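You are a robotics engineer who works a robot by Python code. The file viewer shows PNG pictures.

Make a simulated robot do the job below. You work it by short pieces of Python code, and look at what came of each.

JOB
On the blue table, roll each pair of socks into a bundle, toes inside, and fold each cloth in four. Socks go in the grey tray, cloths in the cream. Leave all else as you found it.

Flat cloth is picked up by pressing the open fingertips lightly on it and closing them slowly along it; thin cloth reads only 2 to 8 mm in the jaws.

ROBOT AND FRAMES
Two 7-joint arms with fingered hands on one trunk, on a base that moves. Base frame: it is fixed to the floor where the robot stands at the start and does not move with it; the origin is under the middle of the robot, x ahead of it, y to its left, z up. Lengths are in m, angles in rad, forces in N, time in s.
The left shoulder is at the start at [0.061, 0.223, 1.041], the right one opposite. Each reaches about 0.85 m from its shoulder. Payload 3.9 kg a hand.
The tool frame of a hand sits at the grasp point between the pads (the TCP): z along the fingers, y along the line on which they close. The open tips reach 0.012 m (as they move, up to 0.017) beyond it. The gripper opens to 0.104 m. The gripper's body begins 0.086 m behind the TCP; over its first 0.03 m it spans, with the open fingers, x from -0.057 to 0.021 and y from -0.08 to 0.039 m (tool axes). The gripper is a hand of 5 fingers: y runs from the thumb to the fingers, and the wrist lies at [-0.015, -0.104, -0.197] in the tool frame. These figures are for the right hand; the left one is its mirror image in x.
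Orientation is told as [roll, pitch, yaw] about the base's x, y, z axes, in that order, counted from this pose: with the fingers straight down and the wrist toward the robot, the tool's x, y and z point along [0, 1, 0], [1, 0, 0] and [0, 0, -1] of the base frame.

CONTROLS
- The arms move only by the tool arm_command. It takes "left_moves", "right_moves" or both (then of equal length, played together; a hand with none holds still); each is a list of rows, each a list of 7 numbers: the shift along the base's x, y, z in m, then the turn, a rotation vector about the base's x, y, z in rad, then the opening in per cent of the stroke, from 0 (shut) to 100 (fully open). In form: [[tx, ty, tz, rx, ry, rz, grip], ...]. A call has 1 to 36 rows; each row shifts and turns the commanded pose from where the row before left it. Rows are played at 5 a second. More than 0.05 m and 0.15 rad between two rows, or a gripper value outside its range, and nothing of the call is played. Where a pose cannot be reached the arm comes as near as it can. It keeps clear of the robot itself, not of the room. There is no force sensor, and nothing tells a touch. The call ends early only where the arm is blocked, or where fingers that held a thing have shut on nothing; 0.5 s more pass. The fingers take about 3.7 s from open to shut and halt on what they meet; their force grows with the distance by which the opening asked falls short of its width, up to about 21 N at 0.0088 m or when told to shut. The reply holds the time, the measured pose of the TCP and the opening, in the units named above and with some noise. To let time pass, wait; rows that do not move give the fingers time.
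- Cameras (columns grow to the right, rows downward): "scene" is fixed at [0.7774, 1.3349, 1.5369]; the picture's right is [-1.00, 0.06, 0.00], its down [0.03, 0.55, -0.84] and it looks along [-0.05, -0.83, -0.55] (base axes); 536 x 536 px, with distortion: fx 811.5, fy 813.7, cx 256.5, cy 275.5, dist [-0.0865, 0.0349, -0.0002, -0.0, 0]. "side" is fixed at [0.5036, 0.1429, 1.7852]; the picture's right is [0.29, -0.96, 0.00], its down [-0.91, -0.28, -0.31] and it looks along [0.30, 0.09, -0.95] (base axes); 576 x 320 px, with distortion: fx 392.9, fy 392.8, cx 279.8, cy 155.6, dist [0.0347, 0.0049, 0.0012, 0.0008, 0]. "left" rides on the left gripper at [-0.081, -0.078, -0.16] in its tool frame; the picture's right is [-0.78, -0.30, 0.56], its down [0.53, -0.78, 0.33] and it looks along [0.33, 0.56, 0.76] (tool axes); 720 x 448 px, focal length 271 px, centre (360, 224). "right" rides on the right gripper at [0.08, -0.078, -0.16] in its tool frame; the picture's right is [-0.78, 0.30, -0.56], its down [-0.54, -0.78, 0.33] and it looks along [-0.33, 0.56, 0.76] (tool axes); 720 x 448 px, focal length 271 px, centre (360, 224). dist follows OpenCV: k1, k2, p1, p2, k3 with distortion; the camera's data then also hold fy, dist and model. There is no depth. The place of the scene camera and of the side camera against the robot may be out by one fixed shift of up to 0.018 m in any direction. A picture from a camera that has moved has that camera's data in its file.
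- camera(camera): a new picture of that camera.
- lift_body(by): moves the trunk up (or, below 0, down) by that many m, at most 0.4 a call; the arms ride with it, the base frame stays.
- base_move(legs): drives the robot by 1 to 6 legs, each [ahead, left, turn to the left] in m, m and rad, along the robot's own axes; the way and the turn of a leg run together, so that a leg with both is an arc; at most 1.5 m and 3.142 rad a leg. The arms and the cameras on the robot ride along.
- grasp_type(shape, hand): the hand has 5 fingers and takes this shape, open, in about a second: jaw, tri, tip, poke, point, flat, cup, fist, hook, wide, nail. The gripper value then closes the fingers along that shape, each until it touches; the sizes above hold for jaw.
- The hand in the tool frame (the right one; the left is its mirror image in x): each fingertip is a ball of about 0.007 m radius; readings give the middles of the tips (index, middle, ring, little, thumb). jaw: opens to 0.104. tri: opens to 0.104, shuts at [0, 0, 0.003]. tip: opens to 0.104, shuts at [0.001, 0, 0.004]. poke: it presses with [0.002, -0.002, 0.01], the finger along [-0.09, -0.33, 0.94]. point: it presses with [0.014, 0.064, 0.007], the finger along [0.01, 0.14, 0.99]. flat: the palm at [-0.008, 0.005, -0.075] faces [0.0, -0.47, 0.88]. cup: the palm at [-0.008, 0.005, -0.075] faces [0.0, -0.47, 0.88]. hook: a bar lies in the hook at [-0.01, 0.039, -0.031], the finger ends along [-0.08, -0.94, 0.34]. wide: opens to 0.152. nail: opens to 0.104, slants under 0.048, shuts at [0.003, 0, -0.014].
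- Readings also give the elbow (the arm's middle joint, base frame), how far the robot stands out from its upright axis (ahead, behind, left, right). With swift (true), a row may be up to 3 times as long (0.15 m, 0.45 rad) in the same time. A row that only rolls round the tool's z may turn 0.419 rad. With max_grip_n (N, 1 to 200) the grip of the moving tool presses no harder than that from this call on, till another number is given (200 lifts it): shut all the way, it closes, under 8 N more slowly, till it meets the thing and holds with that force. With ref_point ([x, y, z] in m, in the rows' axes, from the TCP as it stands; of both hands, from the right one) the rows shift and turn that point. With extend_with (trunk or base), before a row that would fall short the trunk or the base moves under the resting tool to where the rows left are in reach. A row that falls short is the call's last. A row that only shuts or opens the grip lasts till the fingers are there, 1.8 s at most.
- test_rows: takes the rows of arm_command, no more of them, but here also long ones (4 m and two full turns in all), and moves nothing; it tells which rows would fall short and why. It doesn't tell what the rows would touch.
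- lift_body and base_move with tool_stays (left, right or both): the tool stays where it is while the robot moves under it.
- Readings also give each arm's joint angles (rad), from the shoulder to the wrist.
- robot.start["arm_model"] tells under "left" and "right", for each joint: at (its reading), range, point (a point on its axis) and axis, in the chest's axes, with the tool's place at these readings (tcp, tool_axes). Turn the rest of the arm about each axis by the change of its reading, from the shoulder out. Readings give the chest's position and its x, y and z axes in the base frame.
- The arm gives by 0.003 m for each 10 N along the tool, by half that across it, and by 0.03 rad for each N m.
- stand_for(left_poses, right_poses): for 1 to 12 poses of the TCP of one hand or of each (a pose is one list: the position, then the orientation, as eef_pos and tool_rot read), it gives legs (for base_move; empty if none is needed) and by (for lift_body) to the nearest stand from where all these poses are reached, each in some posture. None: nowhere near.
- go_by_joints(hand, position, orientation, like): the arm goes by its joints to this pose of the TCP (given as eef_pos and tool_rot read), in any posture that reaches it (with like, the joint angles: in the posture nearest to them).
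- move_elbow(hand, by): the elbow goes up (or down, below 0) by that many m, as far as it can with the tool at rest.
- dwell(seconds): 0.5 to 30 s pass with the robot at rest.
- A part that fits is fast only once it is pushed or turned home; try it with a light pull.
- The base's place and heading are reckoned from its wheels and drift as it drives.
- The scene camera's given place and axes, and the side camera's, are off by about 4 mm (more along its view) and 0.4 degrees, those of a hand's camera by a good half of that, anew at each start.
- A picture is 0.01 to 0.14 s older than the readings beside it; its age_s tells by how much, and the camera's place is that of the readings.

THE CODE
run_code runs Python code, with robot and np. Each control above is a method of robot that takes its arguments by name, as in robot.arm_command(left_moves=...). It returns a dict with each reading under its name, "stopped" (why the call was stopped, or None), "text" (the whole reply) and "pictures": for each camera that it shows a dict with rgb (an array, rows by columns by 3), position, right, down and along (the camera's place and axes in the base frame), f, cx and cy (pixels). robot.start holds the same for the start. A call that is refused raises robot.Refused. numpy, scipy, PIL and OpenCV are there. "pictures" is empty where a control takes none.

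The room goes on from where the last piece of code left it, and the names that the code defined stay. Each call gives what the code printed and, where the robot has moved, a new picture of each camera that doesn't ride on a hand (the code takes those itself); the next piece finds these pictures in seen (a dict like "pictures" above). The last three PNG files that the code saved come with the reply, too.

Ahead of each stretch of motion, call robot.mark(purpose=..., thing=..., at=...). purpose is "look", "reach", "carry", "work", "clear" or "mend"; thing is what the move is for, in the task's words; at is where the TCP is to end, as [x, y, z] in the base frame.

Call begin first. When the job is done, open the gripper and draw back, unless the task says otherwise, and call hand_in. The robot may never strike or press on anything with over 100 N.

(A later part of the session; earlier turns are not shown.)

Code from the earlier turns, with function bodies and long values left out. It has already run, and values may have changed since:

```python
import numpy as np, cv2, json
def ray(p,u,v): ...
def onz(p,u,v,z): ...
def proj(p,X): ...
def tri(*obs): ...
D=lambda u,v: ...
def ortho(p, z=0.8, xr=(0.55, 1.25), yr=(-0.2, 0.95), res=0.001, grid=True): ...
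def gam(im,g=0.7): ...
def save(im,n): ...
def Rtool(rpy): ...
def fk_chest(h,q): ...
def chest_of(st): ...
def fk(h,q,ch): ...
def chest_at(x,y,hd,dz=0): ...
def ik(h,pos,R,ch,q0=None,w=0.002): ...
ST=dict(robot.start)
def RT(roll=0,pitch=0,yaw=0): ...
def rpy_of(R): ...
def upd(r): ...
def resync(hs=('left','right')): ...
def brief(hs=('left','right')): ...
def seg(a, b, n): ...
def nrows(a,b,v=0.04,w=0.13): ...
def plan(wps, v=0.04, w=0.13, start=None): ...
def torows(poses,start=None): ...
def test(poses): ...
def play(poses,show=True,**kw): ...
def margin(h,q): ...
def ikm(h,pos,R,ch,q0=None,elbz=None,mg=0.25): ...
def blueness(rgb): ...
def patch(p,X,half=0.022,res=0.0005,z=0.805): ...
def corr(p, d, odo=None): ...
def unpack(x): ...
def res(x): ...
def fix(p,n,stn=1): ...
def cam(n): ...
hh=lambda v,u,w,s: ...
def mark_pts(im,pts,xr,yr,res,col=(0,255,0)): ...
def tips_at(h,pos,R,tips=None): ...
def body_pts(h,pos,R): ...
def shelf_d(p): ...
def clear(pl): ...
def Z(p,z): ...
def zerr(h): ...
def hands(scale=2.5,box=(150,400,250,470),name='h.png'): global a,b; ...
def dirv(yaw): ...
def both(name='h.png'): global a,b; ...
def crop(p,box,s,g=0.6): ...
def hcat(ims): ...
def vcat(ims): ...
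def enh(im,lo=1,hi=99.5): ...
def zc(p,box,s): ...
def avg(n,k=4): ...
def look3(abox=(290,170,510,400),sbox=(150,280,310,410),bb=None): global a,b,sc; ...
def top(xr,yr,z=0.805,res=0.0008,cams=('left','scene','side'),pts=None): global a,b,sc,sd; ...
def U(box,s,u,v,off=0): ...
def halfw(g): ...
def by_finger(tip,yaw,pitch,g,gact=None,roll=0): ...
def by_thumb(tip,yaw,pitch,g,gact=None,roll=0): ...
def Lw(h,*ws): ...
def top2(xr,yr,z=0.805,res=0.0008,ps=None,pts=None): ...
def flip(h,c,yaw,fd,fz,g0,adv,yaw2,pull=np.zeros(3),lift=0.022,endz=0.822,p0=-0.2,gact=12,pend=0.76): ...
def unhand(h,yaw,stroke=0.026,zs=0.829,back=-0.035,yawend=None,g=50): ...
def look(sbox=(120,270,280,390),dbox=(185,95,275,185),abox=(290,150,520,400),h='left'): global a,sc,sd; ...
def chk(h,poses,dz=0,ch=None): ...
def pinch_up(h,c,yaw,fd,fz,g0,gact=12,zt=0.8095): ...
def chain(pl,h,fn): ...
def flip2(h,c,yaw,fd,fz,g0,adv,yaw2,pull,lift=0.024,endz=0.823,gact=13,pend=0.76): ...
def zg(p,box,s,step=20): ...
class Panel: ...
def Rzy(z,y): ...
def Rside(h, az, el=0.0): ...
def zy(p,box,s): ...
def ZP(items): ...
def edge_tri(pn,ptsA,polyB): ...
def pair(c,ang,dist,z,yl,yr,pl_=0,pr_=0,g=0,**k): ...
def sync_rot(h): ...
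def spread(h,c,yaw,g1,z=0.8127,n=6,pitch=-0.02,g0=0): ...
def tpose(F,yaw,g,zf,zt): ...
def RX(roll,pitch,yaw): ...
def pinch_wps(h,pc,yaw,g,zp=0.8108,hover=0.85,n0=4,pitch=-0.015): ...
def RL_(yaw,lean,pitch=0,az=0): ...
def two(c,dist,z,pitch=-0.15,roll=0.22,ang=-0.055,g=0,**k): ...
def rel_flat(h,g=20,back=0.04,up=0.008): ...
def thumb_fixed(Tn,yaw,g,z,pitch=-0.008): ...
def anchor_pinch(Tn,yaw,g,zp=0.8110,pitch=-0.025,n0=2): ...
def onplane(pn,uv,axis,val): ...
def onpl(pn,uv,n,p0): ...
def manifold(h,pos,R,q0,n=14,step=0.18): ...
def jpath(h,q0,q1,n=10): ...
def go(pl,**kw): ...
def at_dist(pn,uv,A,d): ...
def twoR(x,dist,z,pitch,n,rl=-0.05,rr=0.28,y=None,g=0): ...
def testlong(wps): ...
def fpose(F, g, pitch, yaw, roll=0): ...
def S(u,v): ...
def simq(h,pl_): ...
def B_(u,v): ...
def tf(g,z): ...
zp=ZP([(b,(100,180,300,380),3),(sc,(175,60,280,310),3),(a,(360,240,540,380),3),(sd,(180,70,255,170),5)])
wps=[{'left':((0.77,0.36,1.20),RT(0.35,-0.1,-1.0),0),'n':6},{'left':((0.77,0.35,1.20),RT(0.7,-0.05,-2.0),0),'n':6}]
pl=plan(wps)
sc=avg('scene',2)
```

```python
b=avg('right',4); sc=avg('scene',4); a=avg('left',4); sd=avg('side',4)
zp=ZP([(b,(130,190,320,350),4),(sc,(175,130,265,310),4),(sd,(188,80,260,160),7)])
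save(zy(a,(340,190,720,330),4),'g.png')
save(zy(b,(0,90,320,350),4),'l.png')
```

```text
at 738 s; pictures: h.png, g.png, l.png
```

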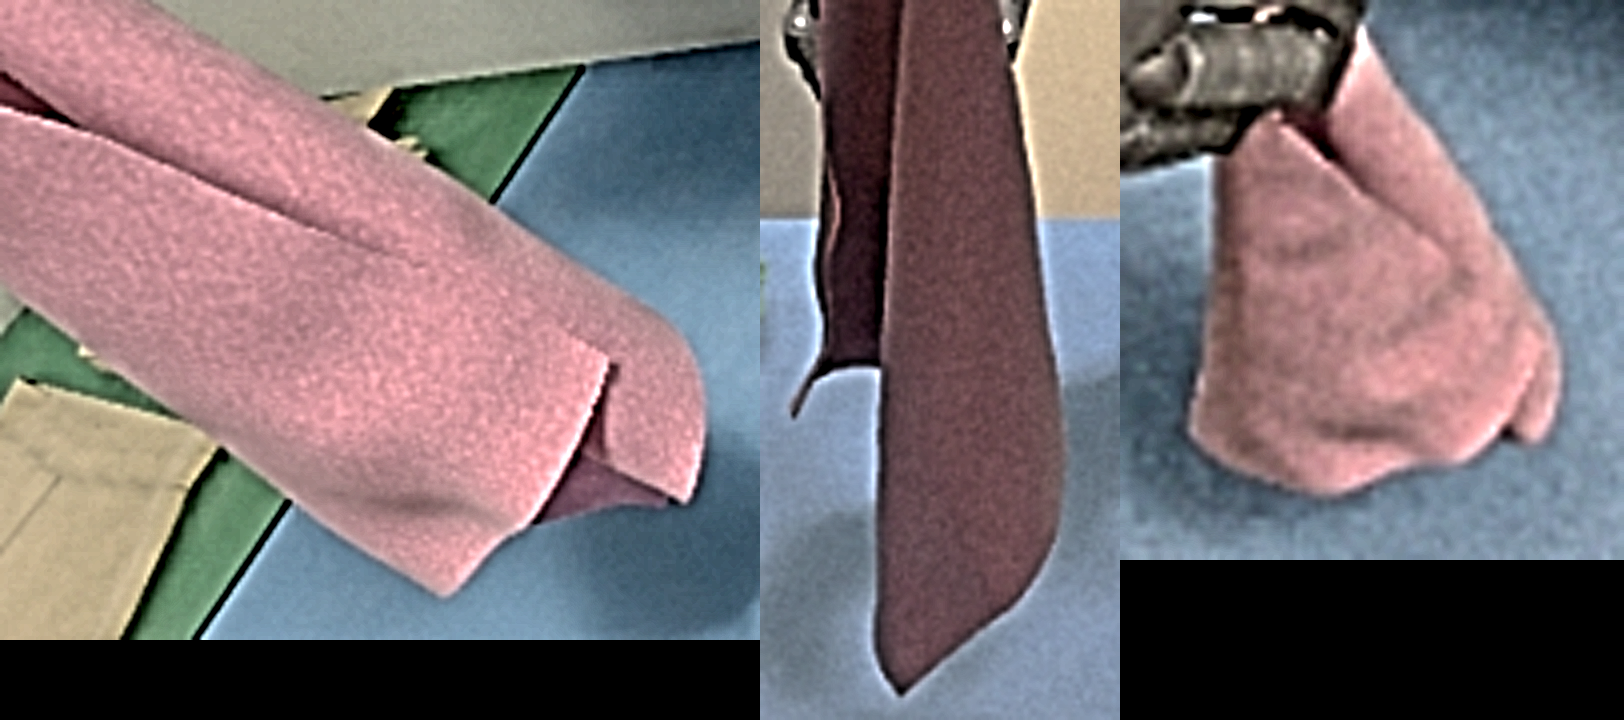

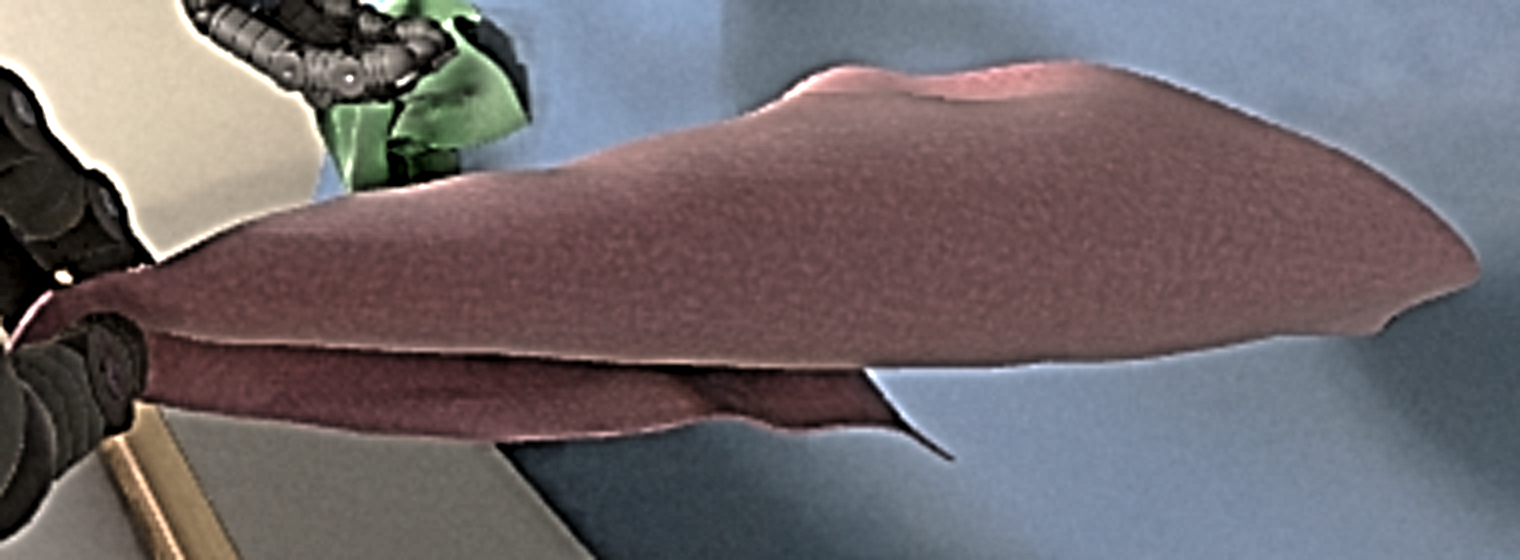

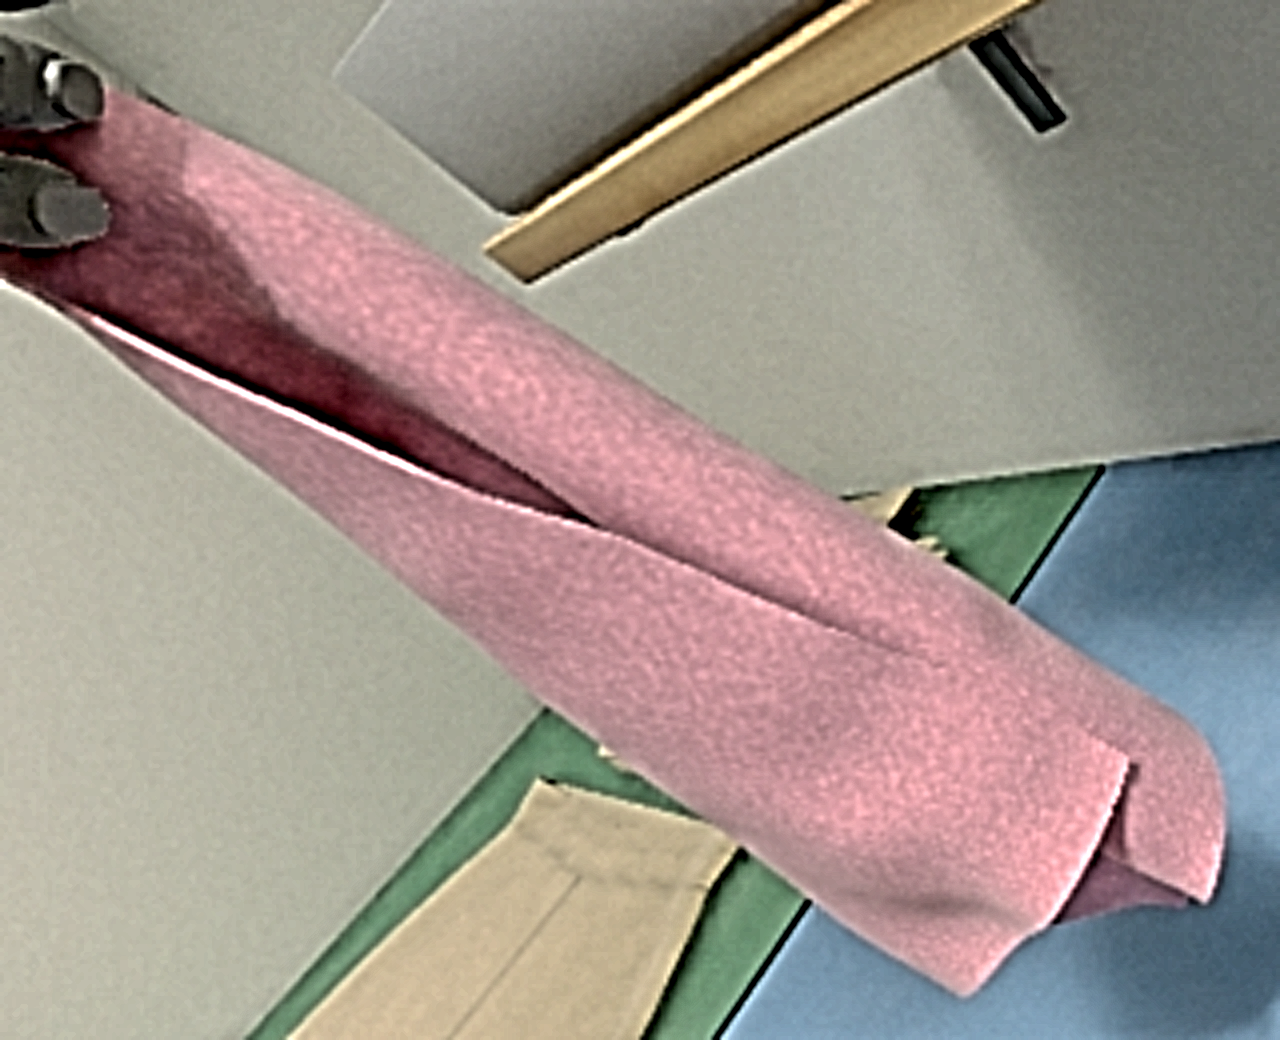

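```python
zq=ZP([(b,(220,250,310,345),8),(sd,(205,100,260,155),14)])
print('C',tri(zp.pt(795,415),(a,340+953/4,190+460/4)))
print('B',tri(zp.pt(902,693),(a,340+1478/4,190+272/4)))
```

```text
C (array([0.8185, 0.3835, 0.983 ]), [0.0005, 0.0005])
B (array([0.7737, 0.4051, 0.8767]), [0.0124, 0.0124])
at 738 s; pictures: h.png
```

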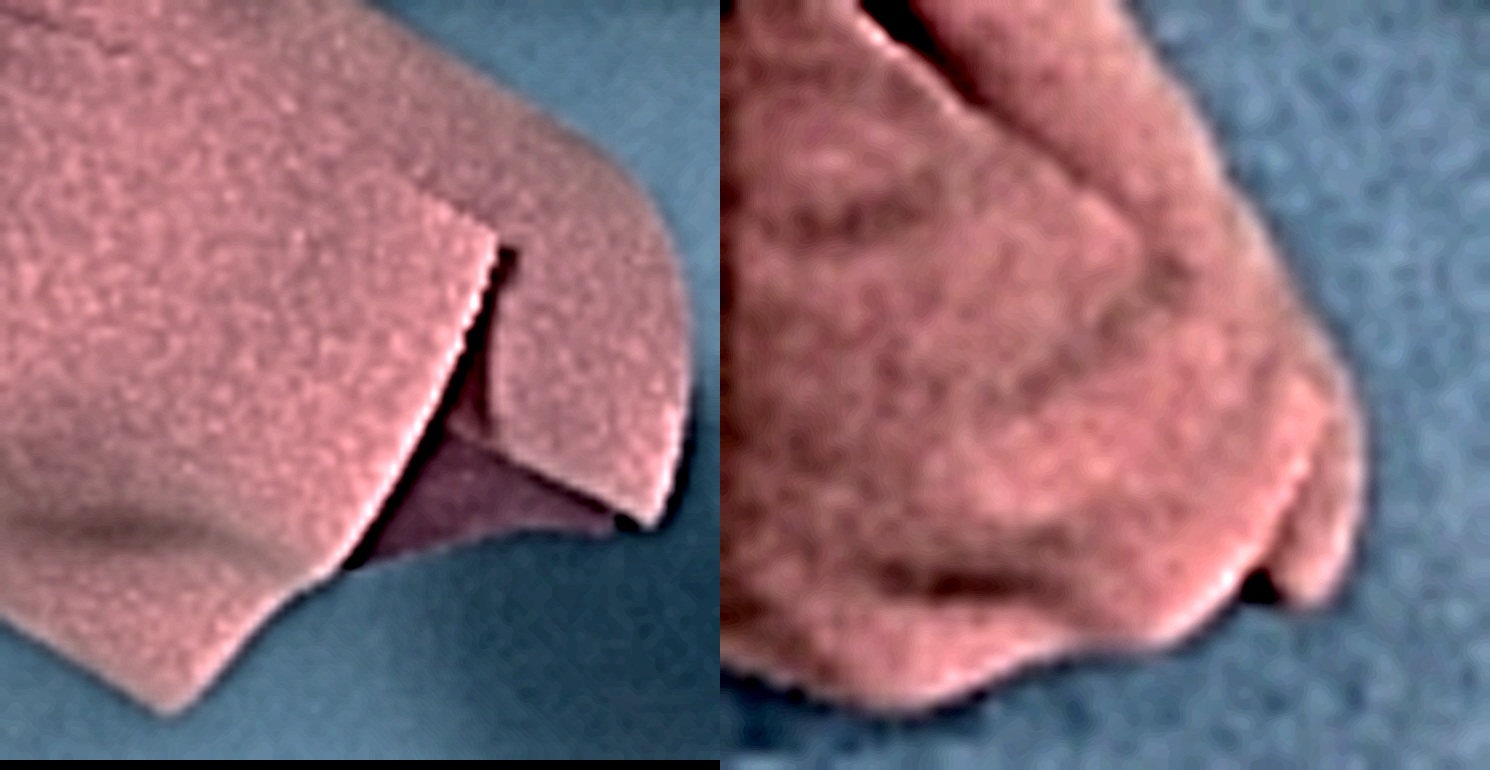

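```python
print('A',zq.tri((500,243),(1330,405)))
edge_tri(zq,[(480,295),(450,370),(400,460),(340,560),(270,610),(175,712)],[(1330,405),(1300,480),(1250,560),(1170,640),(1050,655),(910,712),(800,690)])
print('Aedge');edge_tri(zq,[(450,210),(400,178),(130,52),(20,15)],[(1330,405),(1290,365),(1200,290),(1130,225),(1000,130),(900,55),(860,5)])
print('fold');edge_tri(zq,[(690,400),(680,460),(655,525)],[(1362,430),(1360,500),(1345,570),(1315,607),(1275,595)])
print(zq.tri((655,525),(1300,607)))
```

```text
A (array([0.7812, 0.3007, 0.9915]), [0.0007, 0.0007])
(480, 295) [1310.  455.] (array([0.7738, 0.3012, 0.99  ]), [0.0001, 0.0001])
(450, 370) [1281.  510.] (array([0.7648, 0.3031, 0.9874]), [0.0, 0.0])
(400, 460) [1237.  573.] (array([0.7537, 0.3067, 0.9852]), [0.0, 0.0])
(340, 560) [1170.  640.] (array([0.7419, 0.3139, 0.981 ]), [0.0001, 0.0001])
(270, 610) [1050.  655.] (array([0.7364, 0.3325, 0.9732]), [0.0, 0.0])
(175, 712) [910. 712.] (array([0.7235, 0.3521, 0.9648]), [0.0, 0.0])
Aedge
(450, 210) [1318.  393.] (array([0.7801, 0.3012, 1.0001]), [0.0, 0.0])
(400, 178) [1290.  365.] (array([0.7812, 0.3055, 1.0059]), [0.0, 0.0])
(130, 52) [1180.  271.] (array([0.7787, 0.3187, 1.0383]), [0.0, 0.0])
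(20, 15) [1171.  263.] (array([0.7741, 0.3169, 1.0526]), [0.0, 0.0])
fold
(690, 400) [1356.  520.] (array([0.7783, 0.2983, 0.9525]), [0.0001, 0.0001])
(680, 460) [1346.  567.] (array([0.7708, 0.2977, 0.9503]), [0.0001, 0.0001])
(655, 525) [1315.  607.] (array([0.7634, 0.3008, 0.9469]), [0.0007, 0.0007])
(array([0.764 , 0.3037, 0.9441]), [0.0003, 0.0003])
at 738 s; pictures: none, as the robot has not moved
```

```python
wps=[{'left':((0.77,0.365,1.20),RT(0.7,-0.95,-2.0),0),'n':7}]
pl=plan(wps); clear(pl); ch=chest_of(ST); print(simq('left',pl['left'])[-1])
robot.mark(purpose='work',thing='pink cloth',at=[0.77,0.365,1.20])
r=go(pl)
for i in range(10): cam('right')
b=avg('right',2); sc=avg('scene',2); a=avg('left',2); sd=avg('side',2)
zp=ZP([(b,(0,90,340,380),3),(sc,(165,50,280,320),3),(sd,(180,70,270,170),6)])
```

```text
left rows 7 shelf clearance 0.088 at 6 body over table 0.348
[ 0.89  0.8  -0.74  1.75  2.53 -0.74 -1.59]
l [0.7688, 0.3671, 1.2004] [0.702, -0.946, -2.004] w 0.0035 err mm [-1.2  2.1  0.4] er [ 0.003 -0.003 -0.002] q [0.887, 0.801, -0.726, 1.761, 2.515, -0.74, -1.569] elb [0.517, 0.766, 1.111]
t 740.5 stopped None chest [0.2644, 0.3279, 1.2501]
at 743 s; pictures: scene, side, h.png
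```

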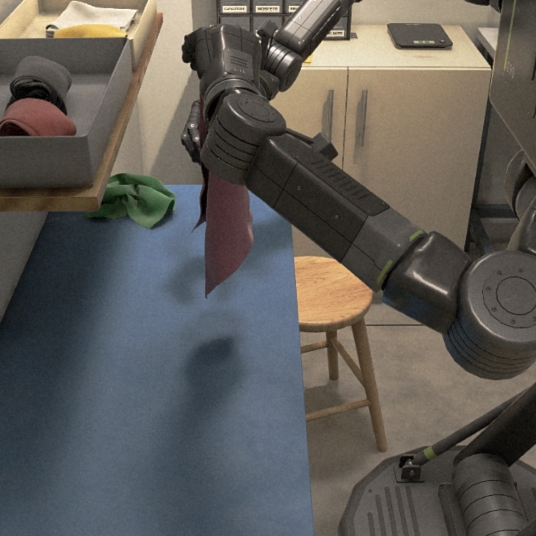

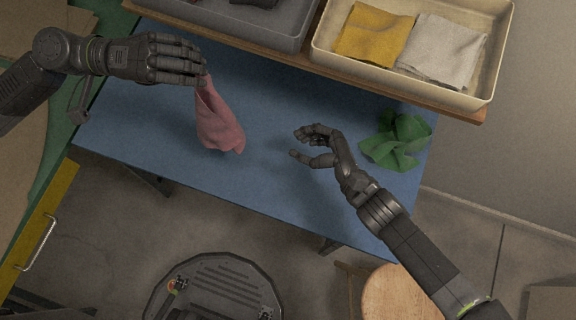

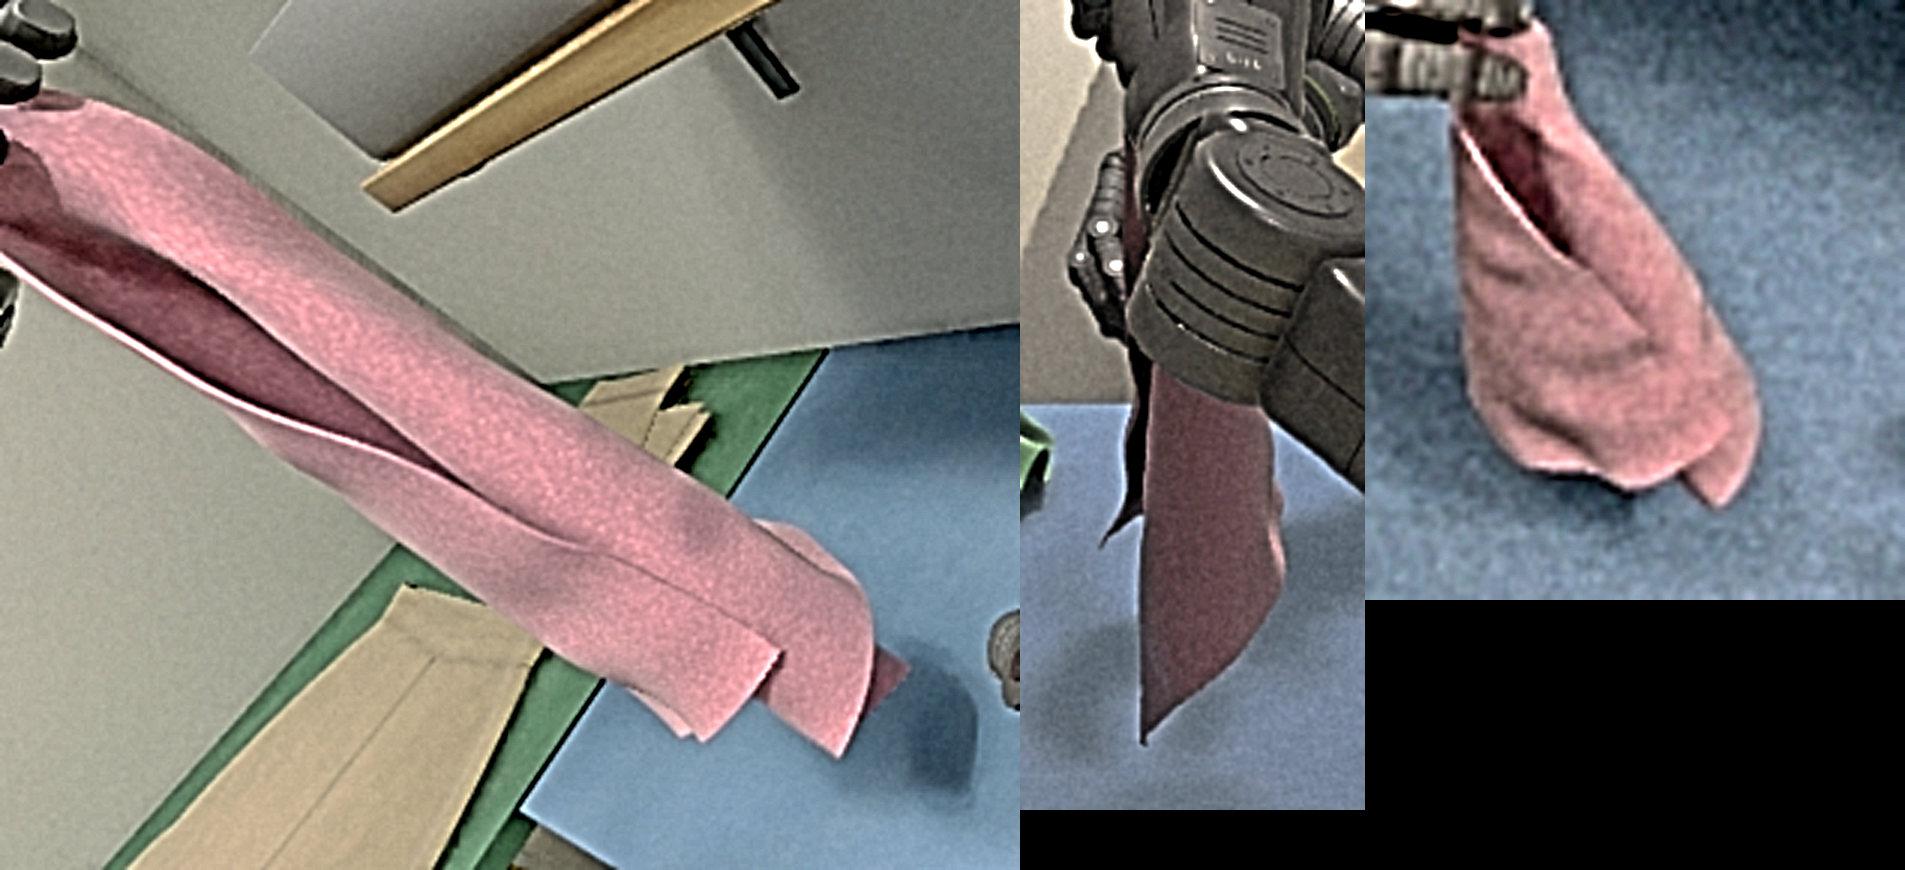

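```python
b=avg('right',5); sd=avg('side',8)
zp=ZP([(b,(0,110,320,360),3),(sd,(188,75,255,160),9)])
```

```text
at 743 s; pictures: h.png
```

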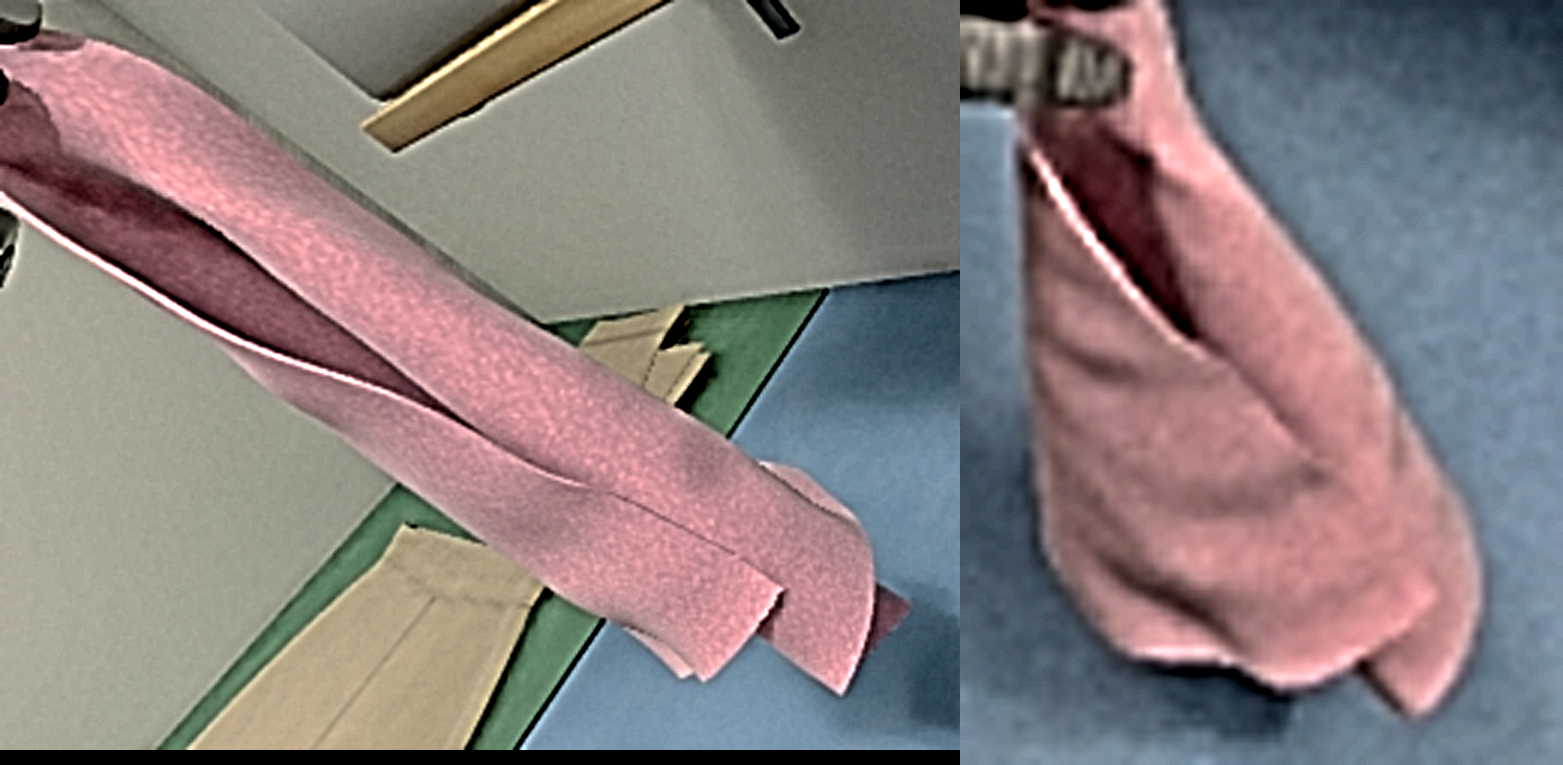

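```python
print('A',zp.tri((782,590),(1437,597)))
poly=[(1025,140),(1075,222),(1130,290),(1180,340),(1230,365),(1290,435),(1330,475),(1380,530),(1437,597)]
edge_tri(zp,[(30,218),(120,275),(220,335),(300,365),(400,398),(480,435),(560,480),(650,510),(720,548)],poly)
print('bottom');edge_tri(zp,[(760,622),(735,655),(705,682)],[(1437,597),(1400,630),(1350,665),(1285,688),(1240,665)])
print('fold',zp.tri((842,693),(1415,717)))
edge_tri(zp,[(870,600),(873,560),(850,510)],[(1415,717),(1465,670),(1480,590),(1460,520),(1430,460)])
```

```text
A (array([0.7493, 0.3061, 0.9956]), [0.0003, 0.0003])
(30, 218) [1065.  205.] (array([0.7456, 0.3602, 1.1754]), [0.0, 0.0])
(120, 275) [1107.  262.] (array([0.7436, 0.3543, 1.1585]), [0.0001, 0.0001])
(220, 335) [1172.  332.] (array([0.7409, 0.3436, 1.139 ]), [0.0, 0.0])
(300, 365) [1232.  368.] (array([0.742 , 0.3336, 1.1254]), [0.0001, 0.0001])
(400, 398) [1245.  382.] (array([0.7472, 0.336 , 1.1052]), [0.0, 0.0])
(480, 435) [1272.  415.] (array([0.749 , 0.3336, 1.0858]), [0.0001, 0.0001])
(560, 480) [1325.  470.] (array([0.7475, 0.324 , 1.0653]), [0.0, 0.0])
(650, 510) [1345.  491.] (array([0.7534, 0.3251, 1.0382]), [0.0, 0.0])
(720, 548) [1385.  536.] (array([0.7534, 0.3183, 1.0152]), [0.0001, 0.0001])
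bottom
(760, 622) [1400.  630.] (array([0.7395, 0.3123, 0.993 ]), [0.0, 0.0])
(735, 655) [1352.  664.] (array([0.7293, 0.3211, 0.9892]), [0.0001, 0.0001])
(705, 682) [1285.  688.] (array([0.7203, 0.3353, 0.9845]), [0.0, 0.0])
fold (array([0.7325, 0.3107, 0.9502]), [0.0004, 0.0004])
(870, 600) [1478.  600.] (array([0.7613, 0.303 , 0.9633]), [0.0001, 0.0001])
(873, 560) [1465.  538.] (array([0.7761, 0.3114, 0.9628]), [0.0001, 0.0001])
(850, 510) [1430.  460.] (array([0.79  , 0.324 , 0.9726]), [0.0004, 0.0004])
at 743 s; pictures: none, as the robot has not moved
```

```python
yw=0.55; rl=1.3
wps=Lw('right',(fpose((0.78,0.26,0.985),24,0,0.4,rl),4),(fpose((0.768,0.298,0.972),24,0,yw,rl),2),(fpose((0.752,0.313,0.974),24,0,yw,rl),2))
pl=plan(wps); clear(pl); ch=chest_of(ST); print(simq('right',pl['right'])[-1])
robot.mark(purpose='reach',thing='pink cloth corner',at=list(pl['right'][-1][0]))
r=go(pl)
for i in range(4): cam('right')
b=avg('right',3); sc=avg('scene',2); a=avg('left',2); sd=avg('side',5)
zp=ZP([(b,(250,170,430,350),5),(sd,(205,105,275,175),11)])
```

```text
right rows 8 shelf clearance 0.084 at 5 body over table 0.136
[ 1.51  0.52 -2.3   1.36  0.64  0.8   2.11]
r [0.738, 0.301, 0.9741] [1.304, 0.0, 0.551] w 0.0243 err mm [ 0.9  1.7 -1. ] er [0.003 0.002 0.001] q [1.457, 0.553, -2.199, 1.358, 0.531, 0.773, 2.175] elb [0.568, -0.068, 1.206]
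t 744.6 stopped None chest [0.2649, 0.3286, 1.2508]
at 747 s; pictures: scene, side, h.png
```

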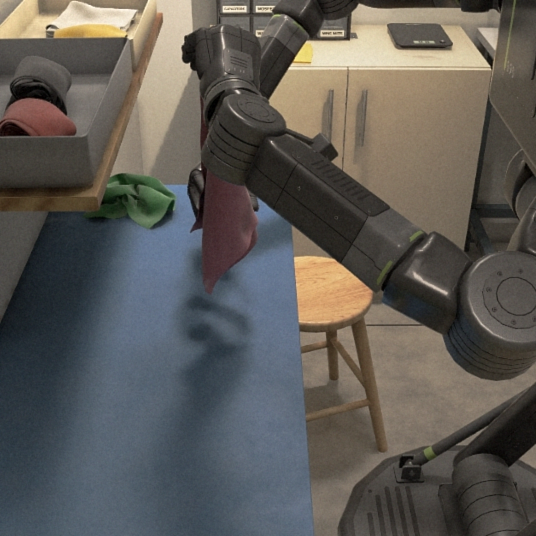

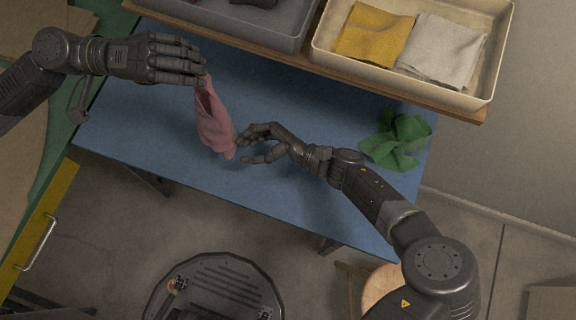

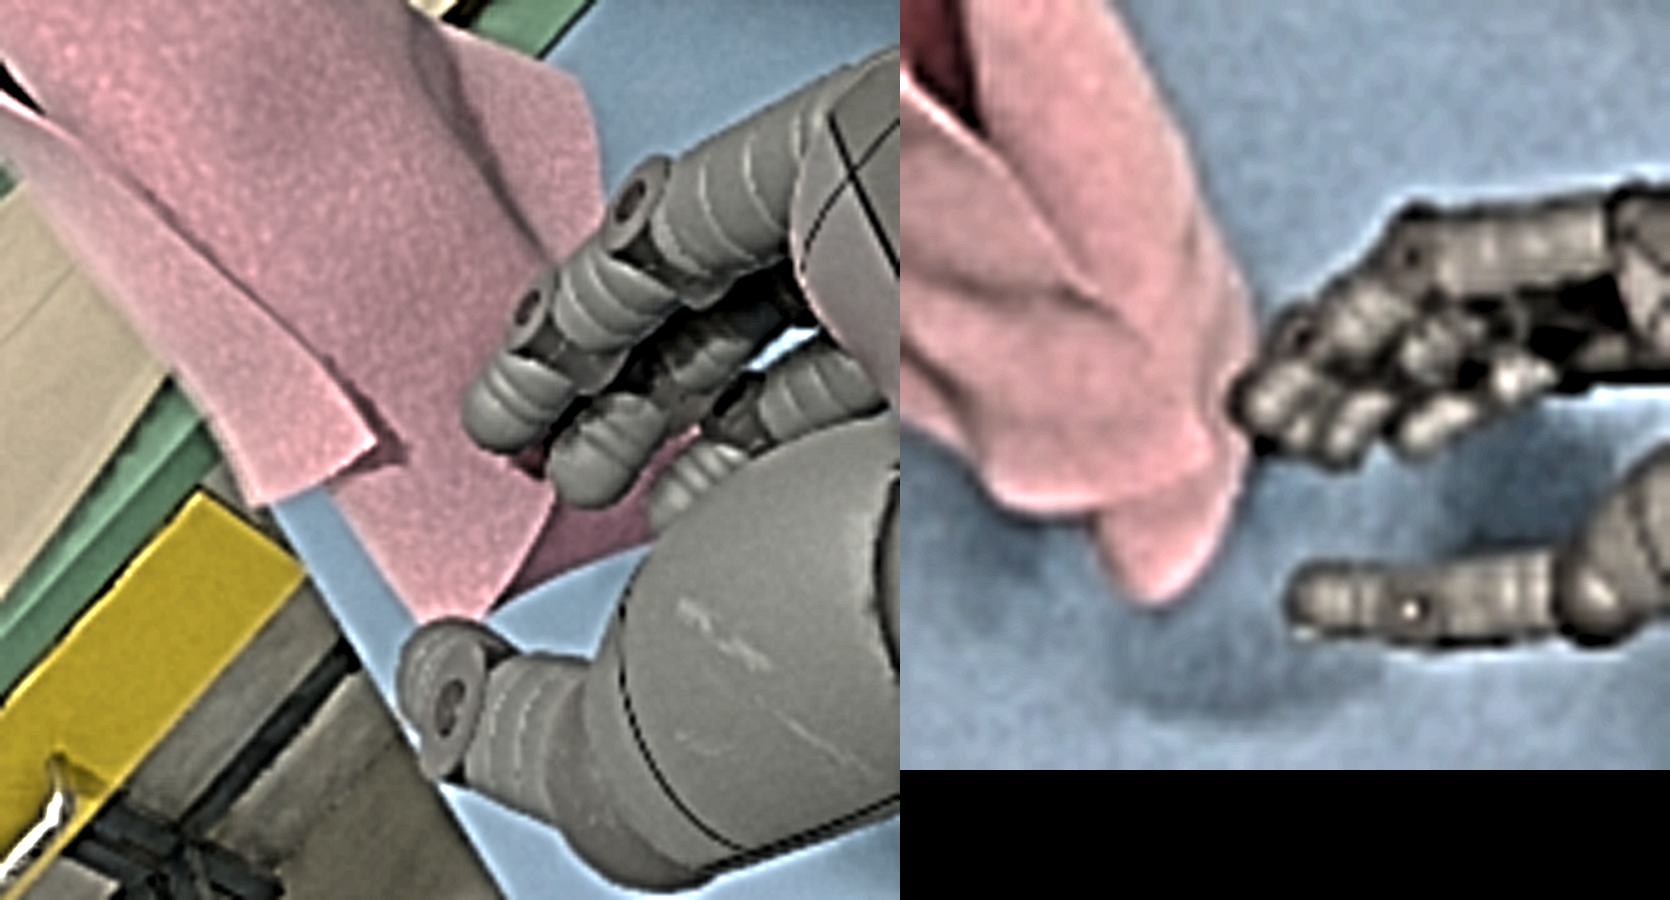

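```python
print('A',zp.tri((377,440),(1213,455)))
edge_tri(zp,[(330,470),(255,503)],[(1213,455),(1170,480),(1100,505),(1030,512),(985,470)])
edge_tri(zp,[(330,378),(270,312),(200,250),(100,155)],[(1213,455),(1185,410),(1130,330),(1090,290),(1040,220),(980,140),(905,70)])
print('fold',zp.tri((450,640),(1150,603)))
print('idx',zp.tri((505,410),(1275,405)),'mid',zp.tri((592,465),(1342,435)))
print([k for k in ST if 'tip' in k.lower()]); print(ST.get('right_fingertips'))
```

```text
A (array([0.7351, 0.3186, 0.9918]), [0.0002, 0.0002])
(330, 470) [1161.  483.] (array([0.7271, 0.3265, 0.9899]), [0.0, 0.0])
(255, 503) [1039.  511.] (array([0.7149, 0.3479, 0.9848]), [0.0013, 0.0013])
(330, 378) [1190.  418.] (array([0.7377, 0.3229, 1.002 ]), [0.0, 0.0])
(270, 312) [1167.  383.] (array([0.7392, 0.3265, 1.0142]), [0.0001, 0.0001])
(200, 250) [1146.  353.] (array([0.7396, 0.3289, 1.0272]), [0.0001, 0.0001])
(100, 155) [1105.  305.] (array([0.7407, 0.3348, 1.0445]), [0.0, 0.0])
fold (array([0.7156, 0.3306, 0.9477]), [0.0012, 0.0012])
idx (array([0.7507, 0.3124, 0.9824]), [0.0002, 0.0002]) mid (array([0.7521, 0.2998, 0.9732]), [0.0003, 0.0003])
['left_fingertips', 'right_fingertips']
[[0.0057, 0.0204, 0.0046], [-0.011, 0.0197, 0.0039], [-0.0279, 0.0199, 0.0007], [-0.043, 0.0221, -0.0121], [-0.0005, -0.02, 0.0029]]
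at 747 s; pictures: none, as the robot has not moved
```

```python
def ipose(I,g,roll,yaw,pitch=0):
    R=RT(roll,pitch,yaw); return (np.array(I)-R@np.array([0.0057,halfw(g),0.0046]),R,g)
wps=Lw('right',(ipose((0.754,0.322,0.991),22,1.05,0.7),2),(ipose((0.739,0.336,0.999),22,1.0,0.75),2))
pl=plan(wps)
robot.mark(purpose='reach',thing='pink cloth corner',at=list(pl['right'][-1][0]))
r=go(pl)
for i in range(4): cam('right')
b=avg('right',3); sd=avg('side',5)
zp=ZP([(b,(250,170,430,350),5),(sd,(195,100,265,170),11)])
```

```text
r [0.7302, 0.3188, 0.9955] [1.002, 0.002, 0.747] w 0.0235 err mm [ 0.2  0.7 -1.2] er [ 0.     0.003 -0.003] q [1.653, 0.476, -2.246, 1.419, 0.227, 0.688, 2.332] elb [0.584, -0.047, 1.262]
t 749.1 stopped None chest [0.2651, 0.3289, 1.2505]
at 750 s; pictures: scene, side, h.png
```

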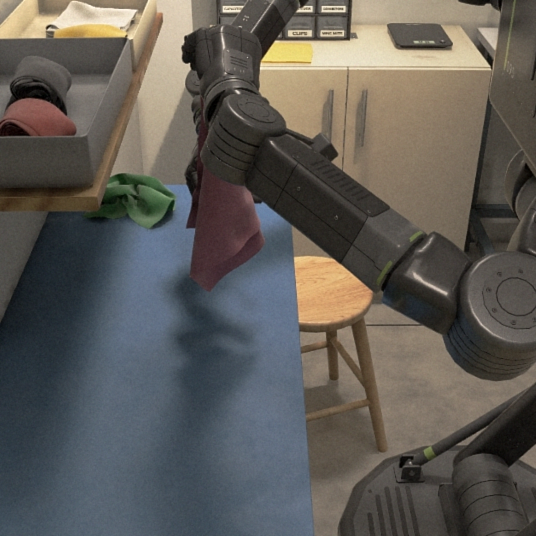

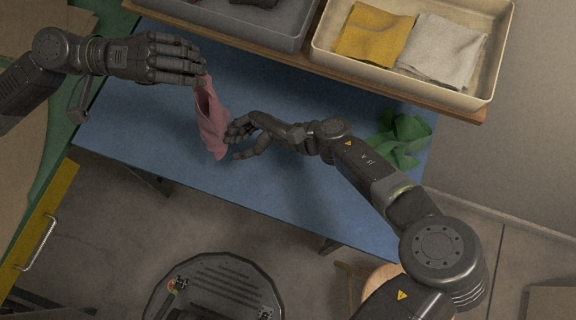

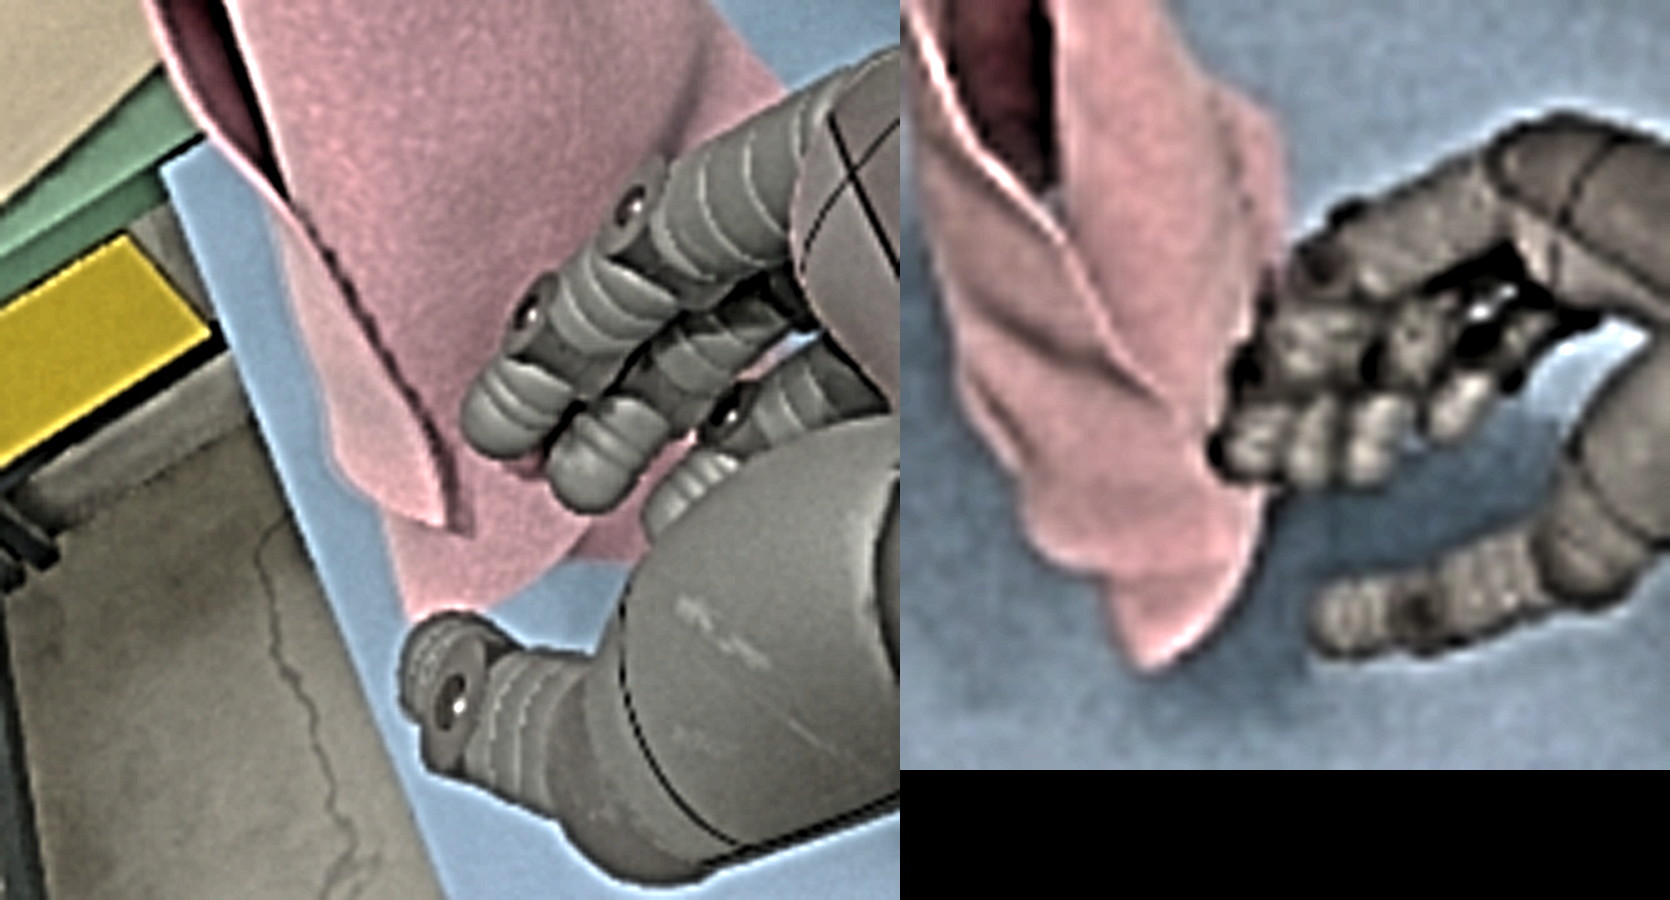

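```python
wps=Lw('right',(ipose((0.765,0.295,1.02),22,1.15,0.55),2),(ipose((0.758,0.303,1.122),22,1.3,0.25),4))
pl=plan(wps); clear(pl)
robot.mark(purpose='mend',thing='pink cloth edge',at=list(pl['right'][-1][0]))
r=go(pl)
for i in range(12): cam('right')
b=avg('right',3); sd=avg('side',5)
zp=ZP([(b,(190,120,520,448),3),(sd,(185,70,275,165),9)])
```

```text
right rows 6 shelf clearance 0.044 at 0 body over table 0.184
r [0.7409, 0.293, 1.1177] [1.3, 0.004, 0.248] w 0.0235 err mm [-0.3  0.4 -0. ] er [-0.001  0.004 -0.002] q [1.653, 0.86, -1.976, 1.874, 0.531, 0.222, 2.339] elb [0.508, -0.143, 1.261]
t 751.9 stopped None chest [0.2642, 0.3284, 1.2505]
at 754 s; pictures: scene, side, h.png
```

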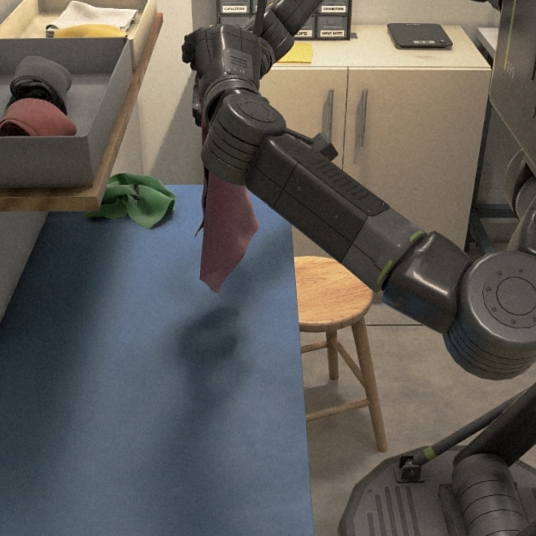

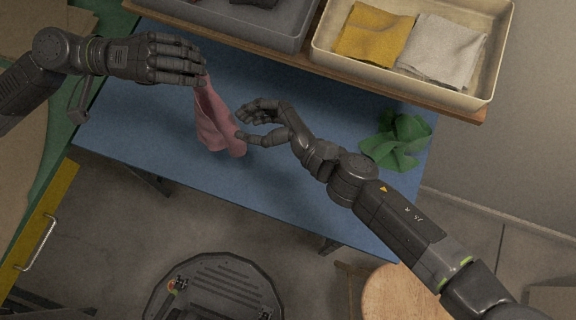

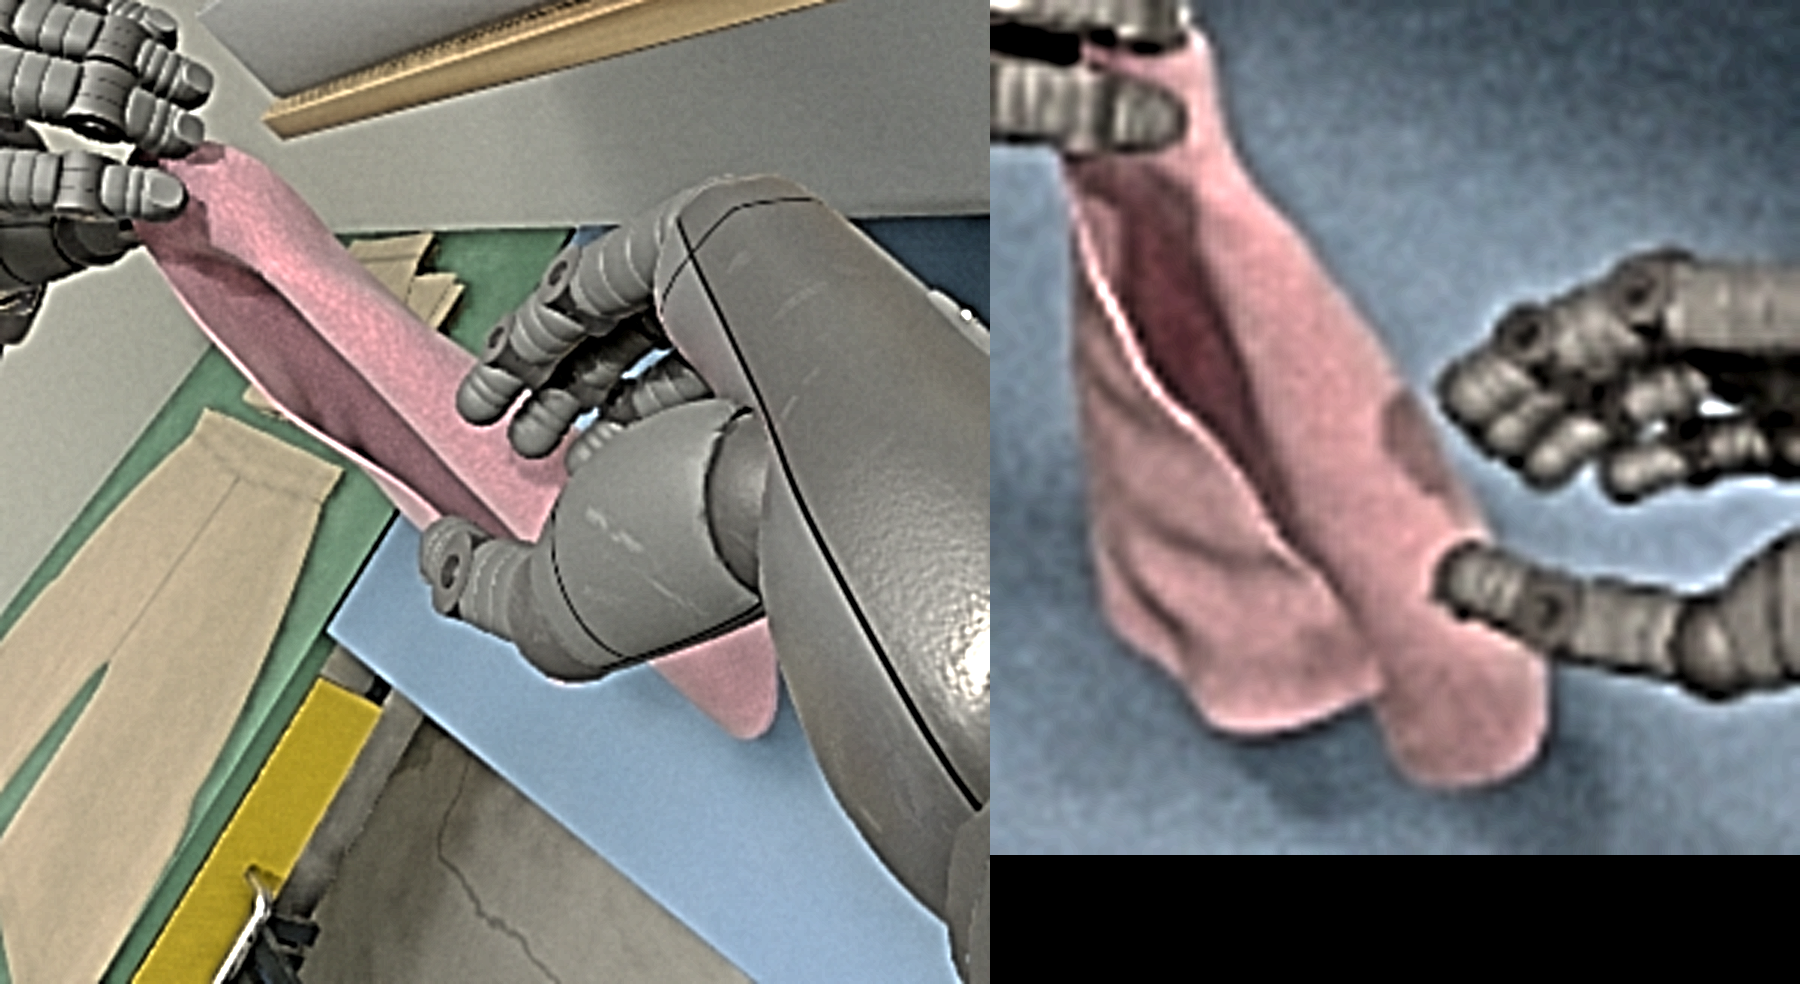

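```python
poly=[(1068,190),(1085,255),(1115,325),(1150,390),(1205,435),(1245,490),(1285,548),(1325,590),(1360,645),(1383,688)]
edge_tri(zp,[(175,295),(210,337),(245,372),(280,408),(320,435),(360,455),(400,482),(438,512)],poly)
print('crest'); edge_tri(zp,[(270,283),(330,350),(400,420),(460,480),(510,530)],[(1200,210),(1225,300),(1255,400),(1290,490),(1330,580),(1385,700),(1400,760)])
print(at_dist(zp,(1383,688),np.array([0.769,0.367,1.2]),0.215), [zp.z((1383,688),z).round(3) for z in (0.985,0.995)])
print([zp.z(uv,0.985).round(3) for uv in [(1330,712),(1260,735),(1210,720),(1170,675)]])
```

```text
(175, 295) [1079.  231.] (array([0.7447, 0.3672, 1.1808]), [0.0001, 0.0001])
(210, 337) [1098.  284.] (array([0.7409, 0.365 , 1.1672]), [0.0, 0.0])
(245, 372) [1116.  328.] (array([0.7385, 0.363 , 1.1541]), [0.0, 0.0])
(280, 408) [1141.  374.] (array([0.7357, 0.3595, 1.141 ]), [0.0, 0.0])
(320, 435) [1171.  407.] (array([0.7355, 0.356 , 1.1277]), [0.0, 0.0])
(360, 455) [1198.  429.] (array([0.7372, 0.3532, 1.1146]), [0.0, 0.0])
(400, 482) [1223.  460.] (array([0.7375, 0.3507, 1.0995]), [0.0001, 0.0001])
(438, 512) [1252.  500.] (array([0.7361, 0.3465, 1.0846]), [0.0, 0.0])
crest
(270, 283) [1203.  221.] (array([0.7589, 0.3502, 1.1679]), [0.0, 0.0])
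(330, 350) [1225.  300.] (array([0.7545, 0.3486, 1.1435]), [0.0001, 0.0001])
(400, 420) [1249.  379.] (array([0.7514, 0.3479, 1.1126]), [0.0, 0.0])
(460, 480) [1275.  452.] (array([0.7478, 0.3455, 1.0841]), [0.0, 0.0])
(510, 530) [1302.  516.] (array([0.7443, 0.3423, 1.059 ]), [0.0, 0.0])
[array([0.635, 0.25 , 1.321]), array([0.732, 0.328, 0.992])] [array([0.734, 0.33 , 0.985]), array([0.731, 0.327, 0.995])]
[array([0.724, 0.34 , 0.985]), array([0.714, 0.353, 0.985]), array([0.714, 0.366, 0.985]), array([0.722, 0.379, 0.985])]
at 754 s; pictures: none, as the robot has not moved
```

```python
wps=Lw('right',(ipose((0.746,0.335,1.13),20,1.2,0.0),2),(ipose((0.745,0.369,1.13),18,1.2,-0.1),3))
pl=plan(wps); clear(pl)
robot.mark(purpose='reach',thing='pink cloth edge',at=list(pl['right'][-1][0]))
r=go(pl)
for i in range(3): cam('right')
b=avg('right',3); sd=avg('side',5)
zp=ZP([(b,(230,170,480,420),4),(sd,(180,70,260,165),9)])
```

```text
right rows 6 shelf clearance 0.068 at 0 body over table 0.286
r [0.7276, 0.3649, 1.1258] [1.199, 0.002, -0.101] w 0.0189 err mm [-0.1  0.5 -0.6] er [-0.001  0.002 -0.001] q [1.246, 0.714, -1.443, 2.176, 0.309, -0.696, 2.421] elb [0.53, -0.107, 1.17]
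t 756.1 stopped None chest [0.2645, 0.329, 1.2505]
at 758 s; pictures: scene, side, h.png
```

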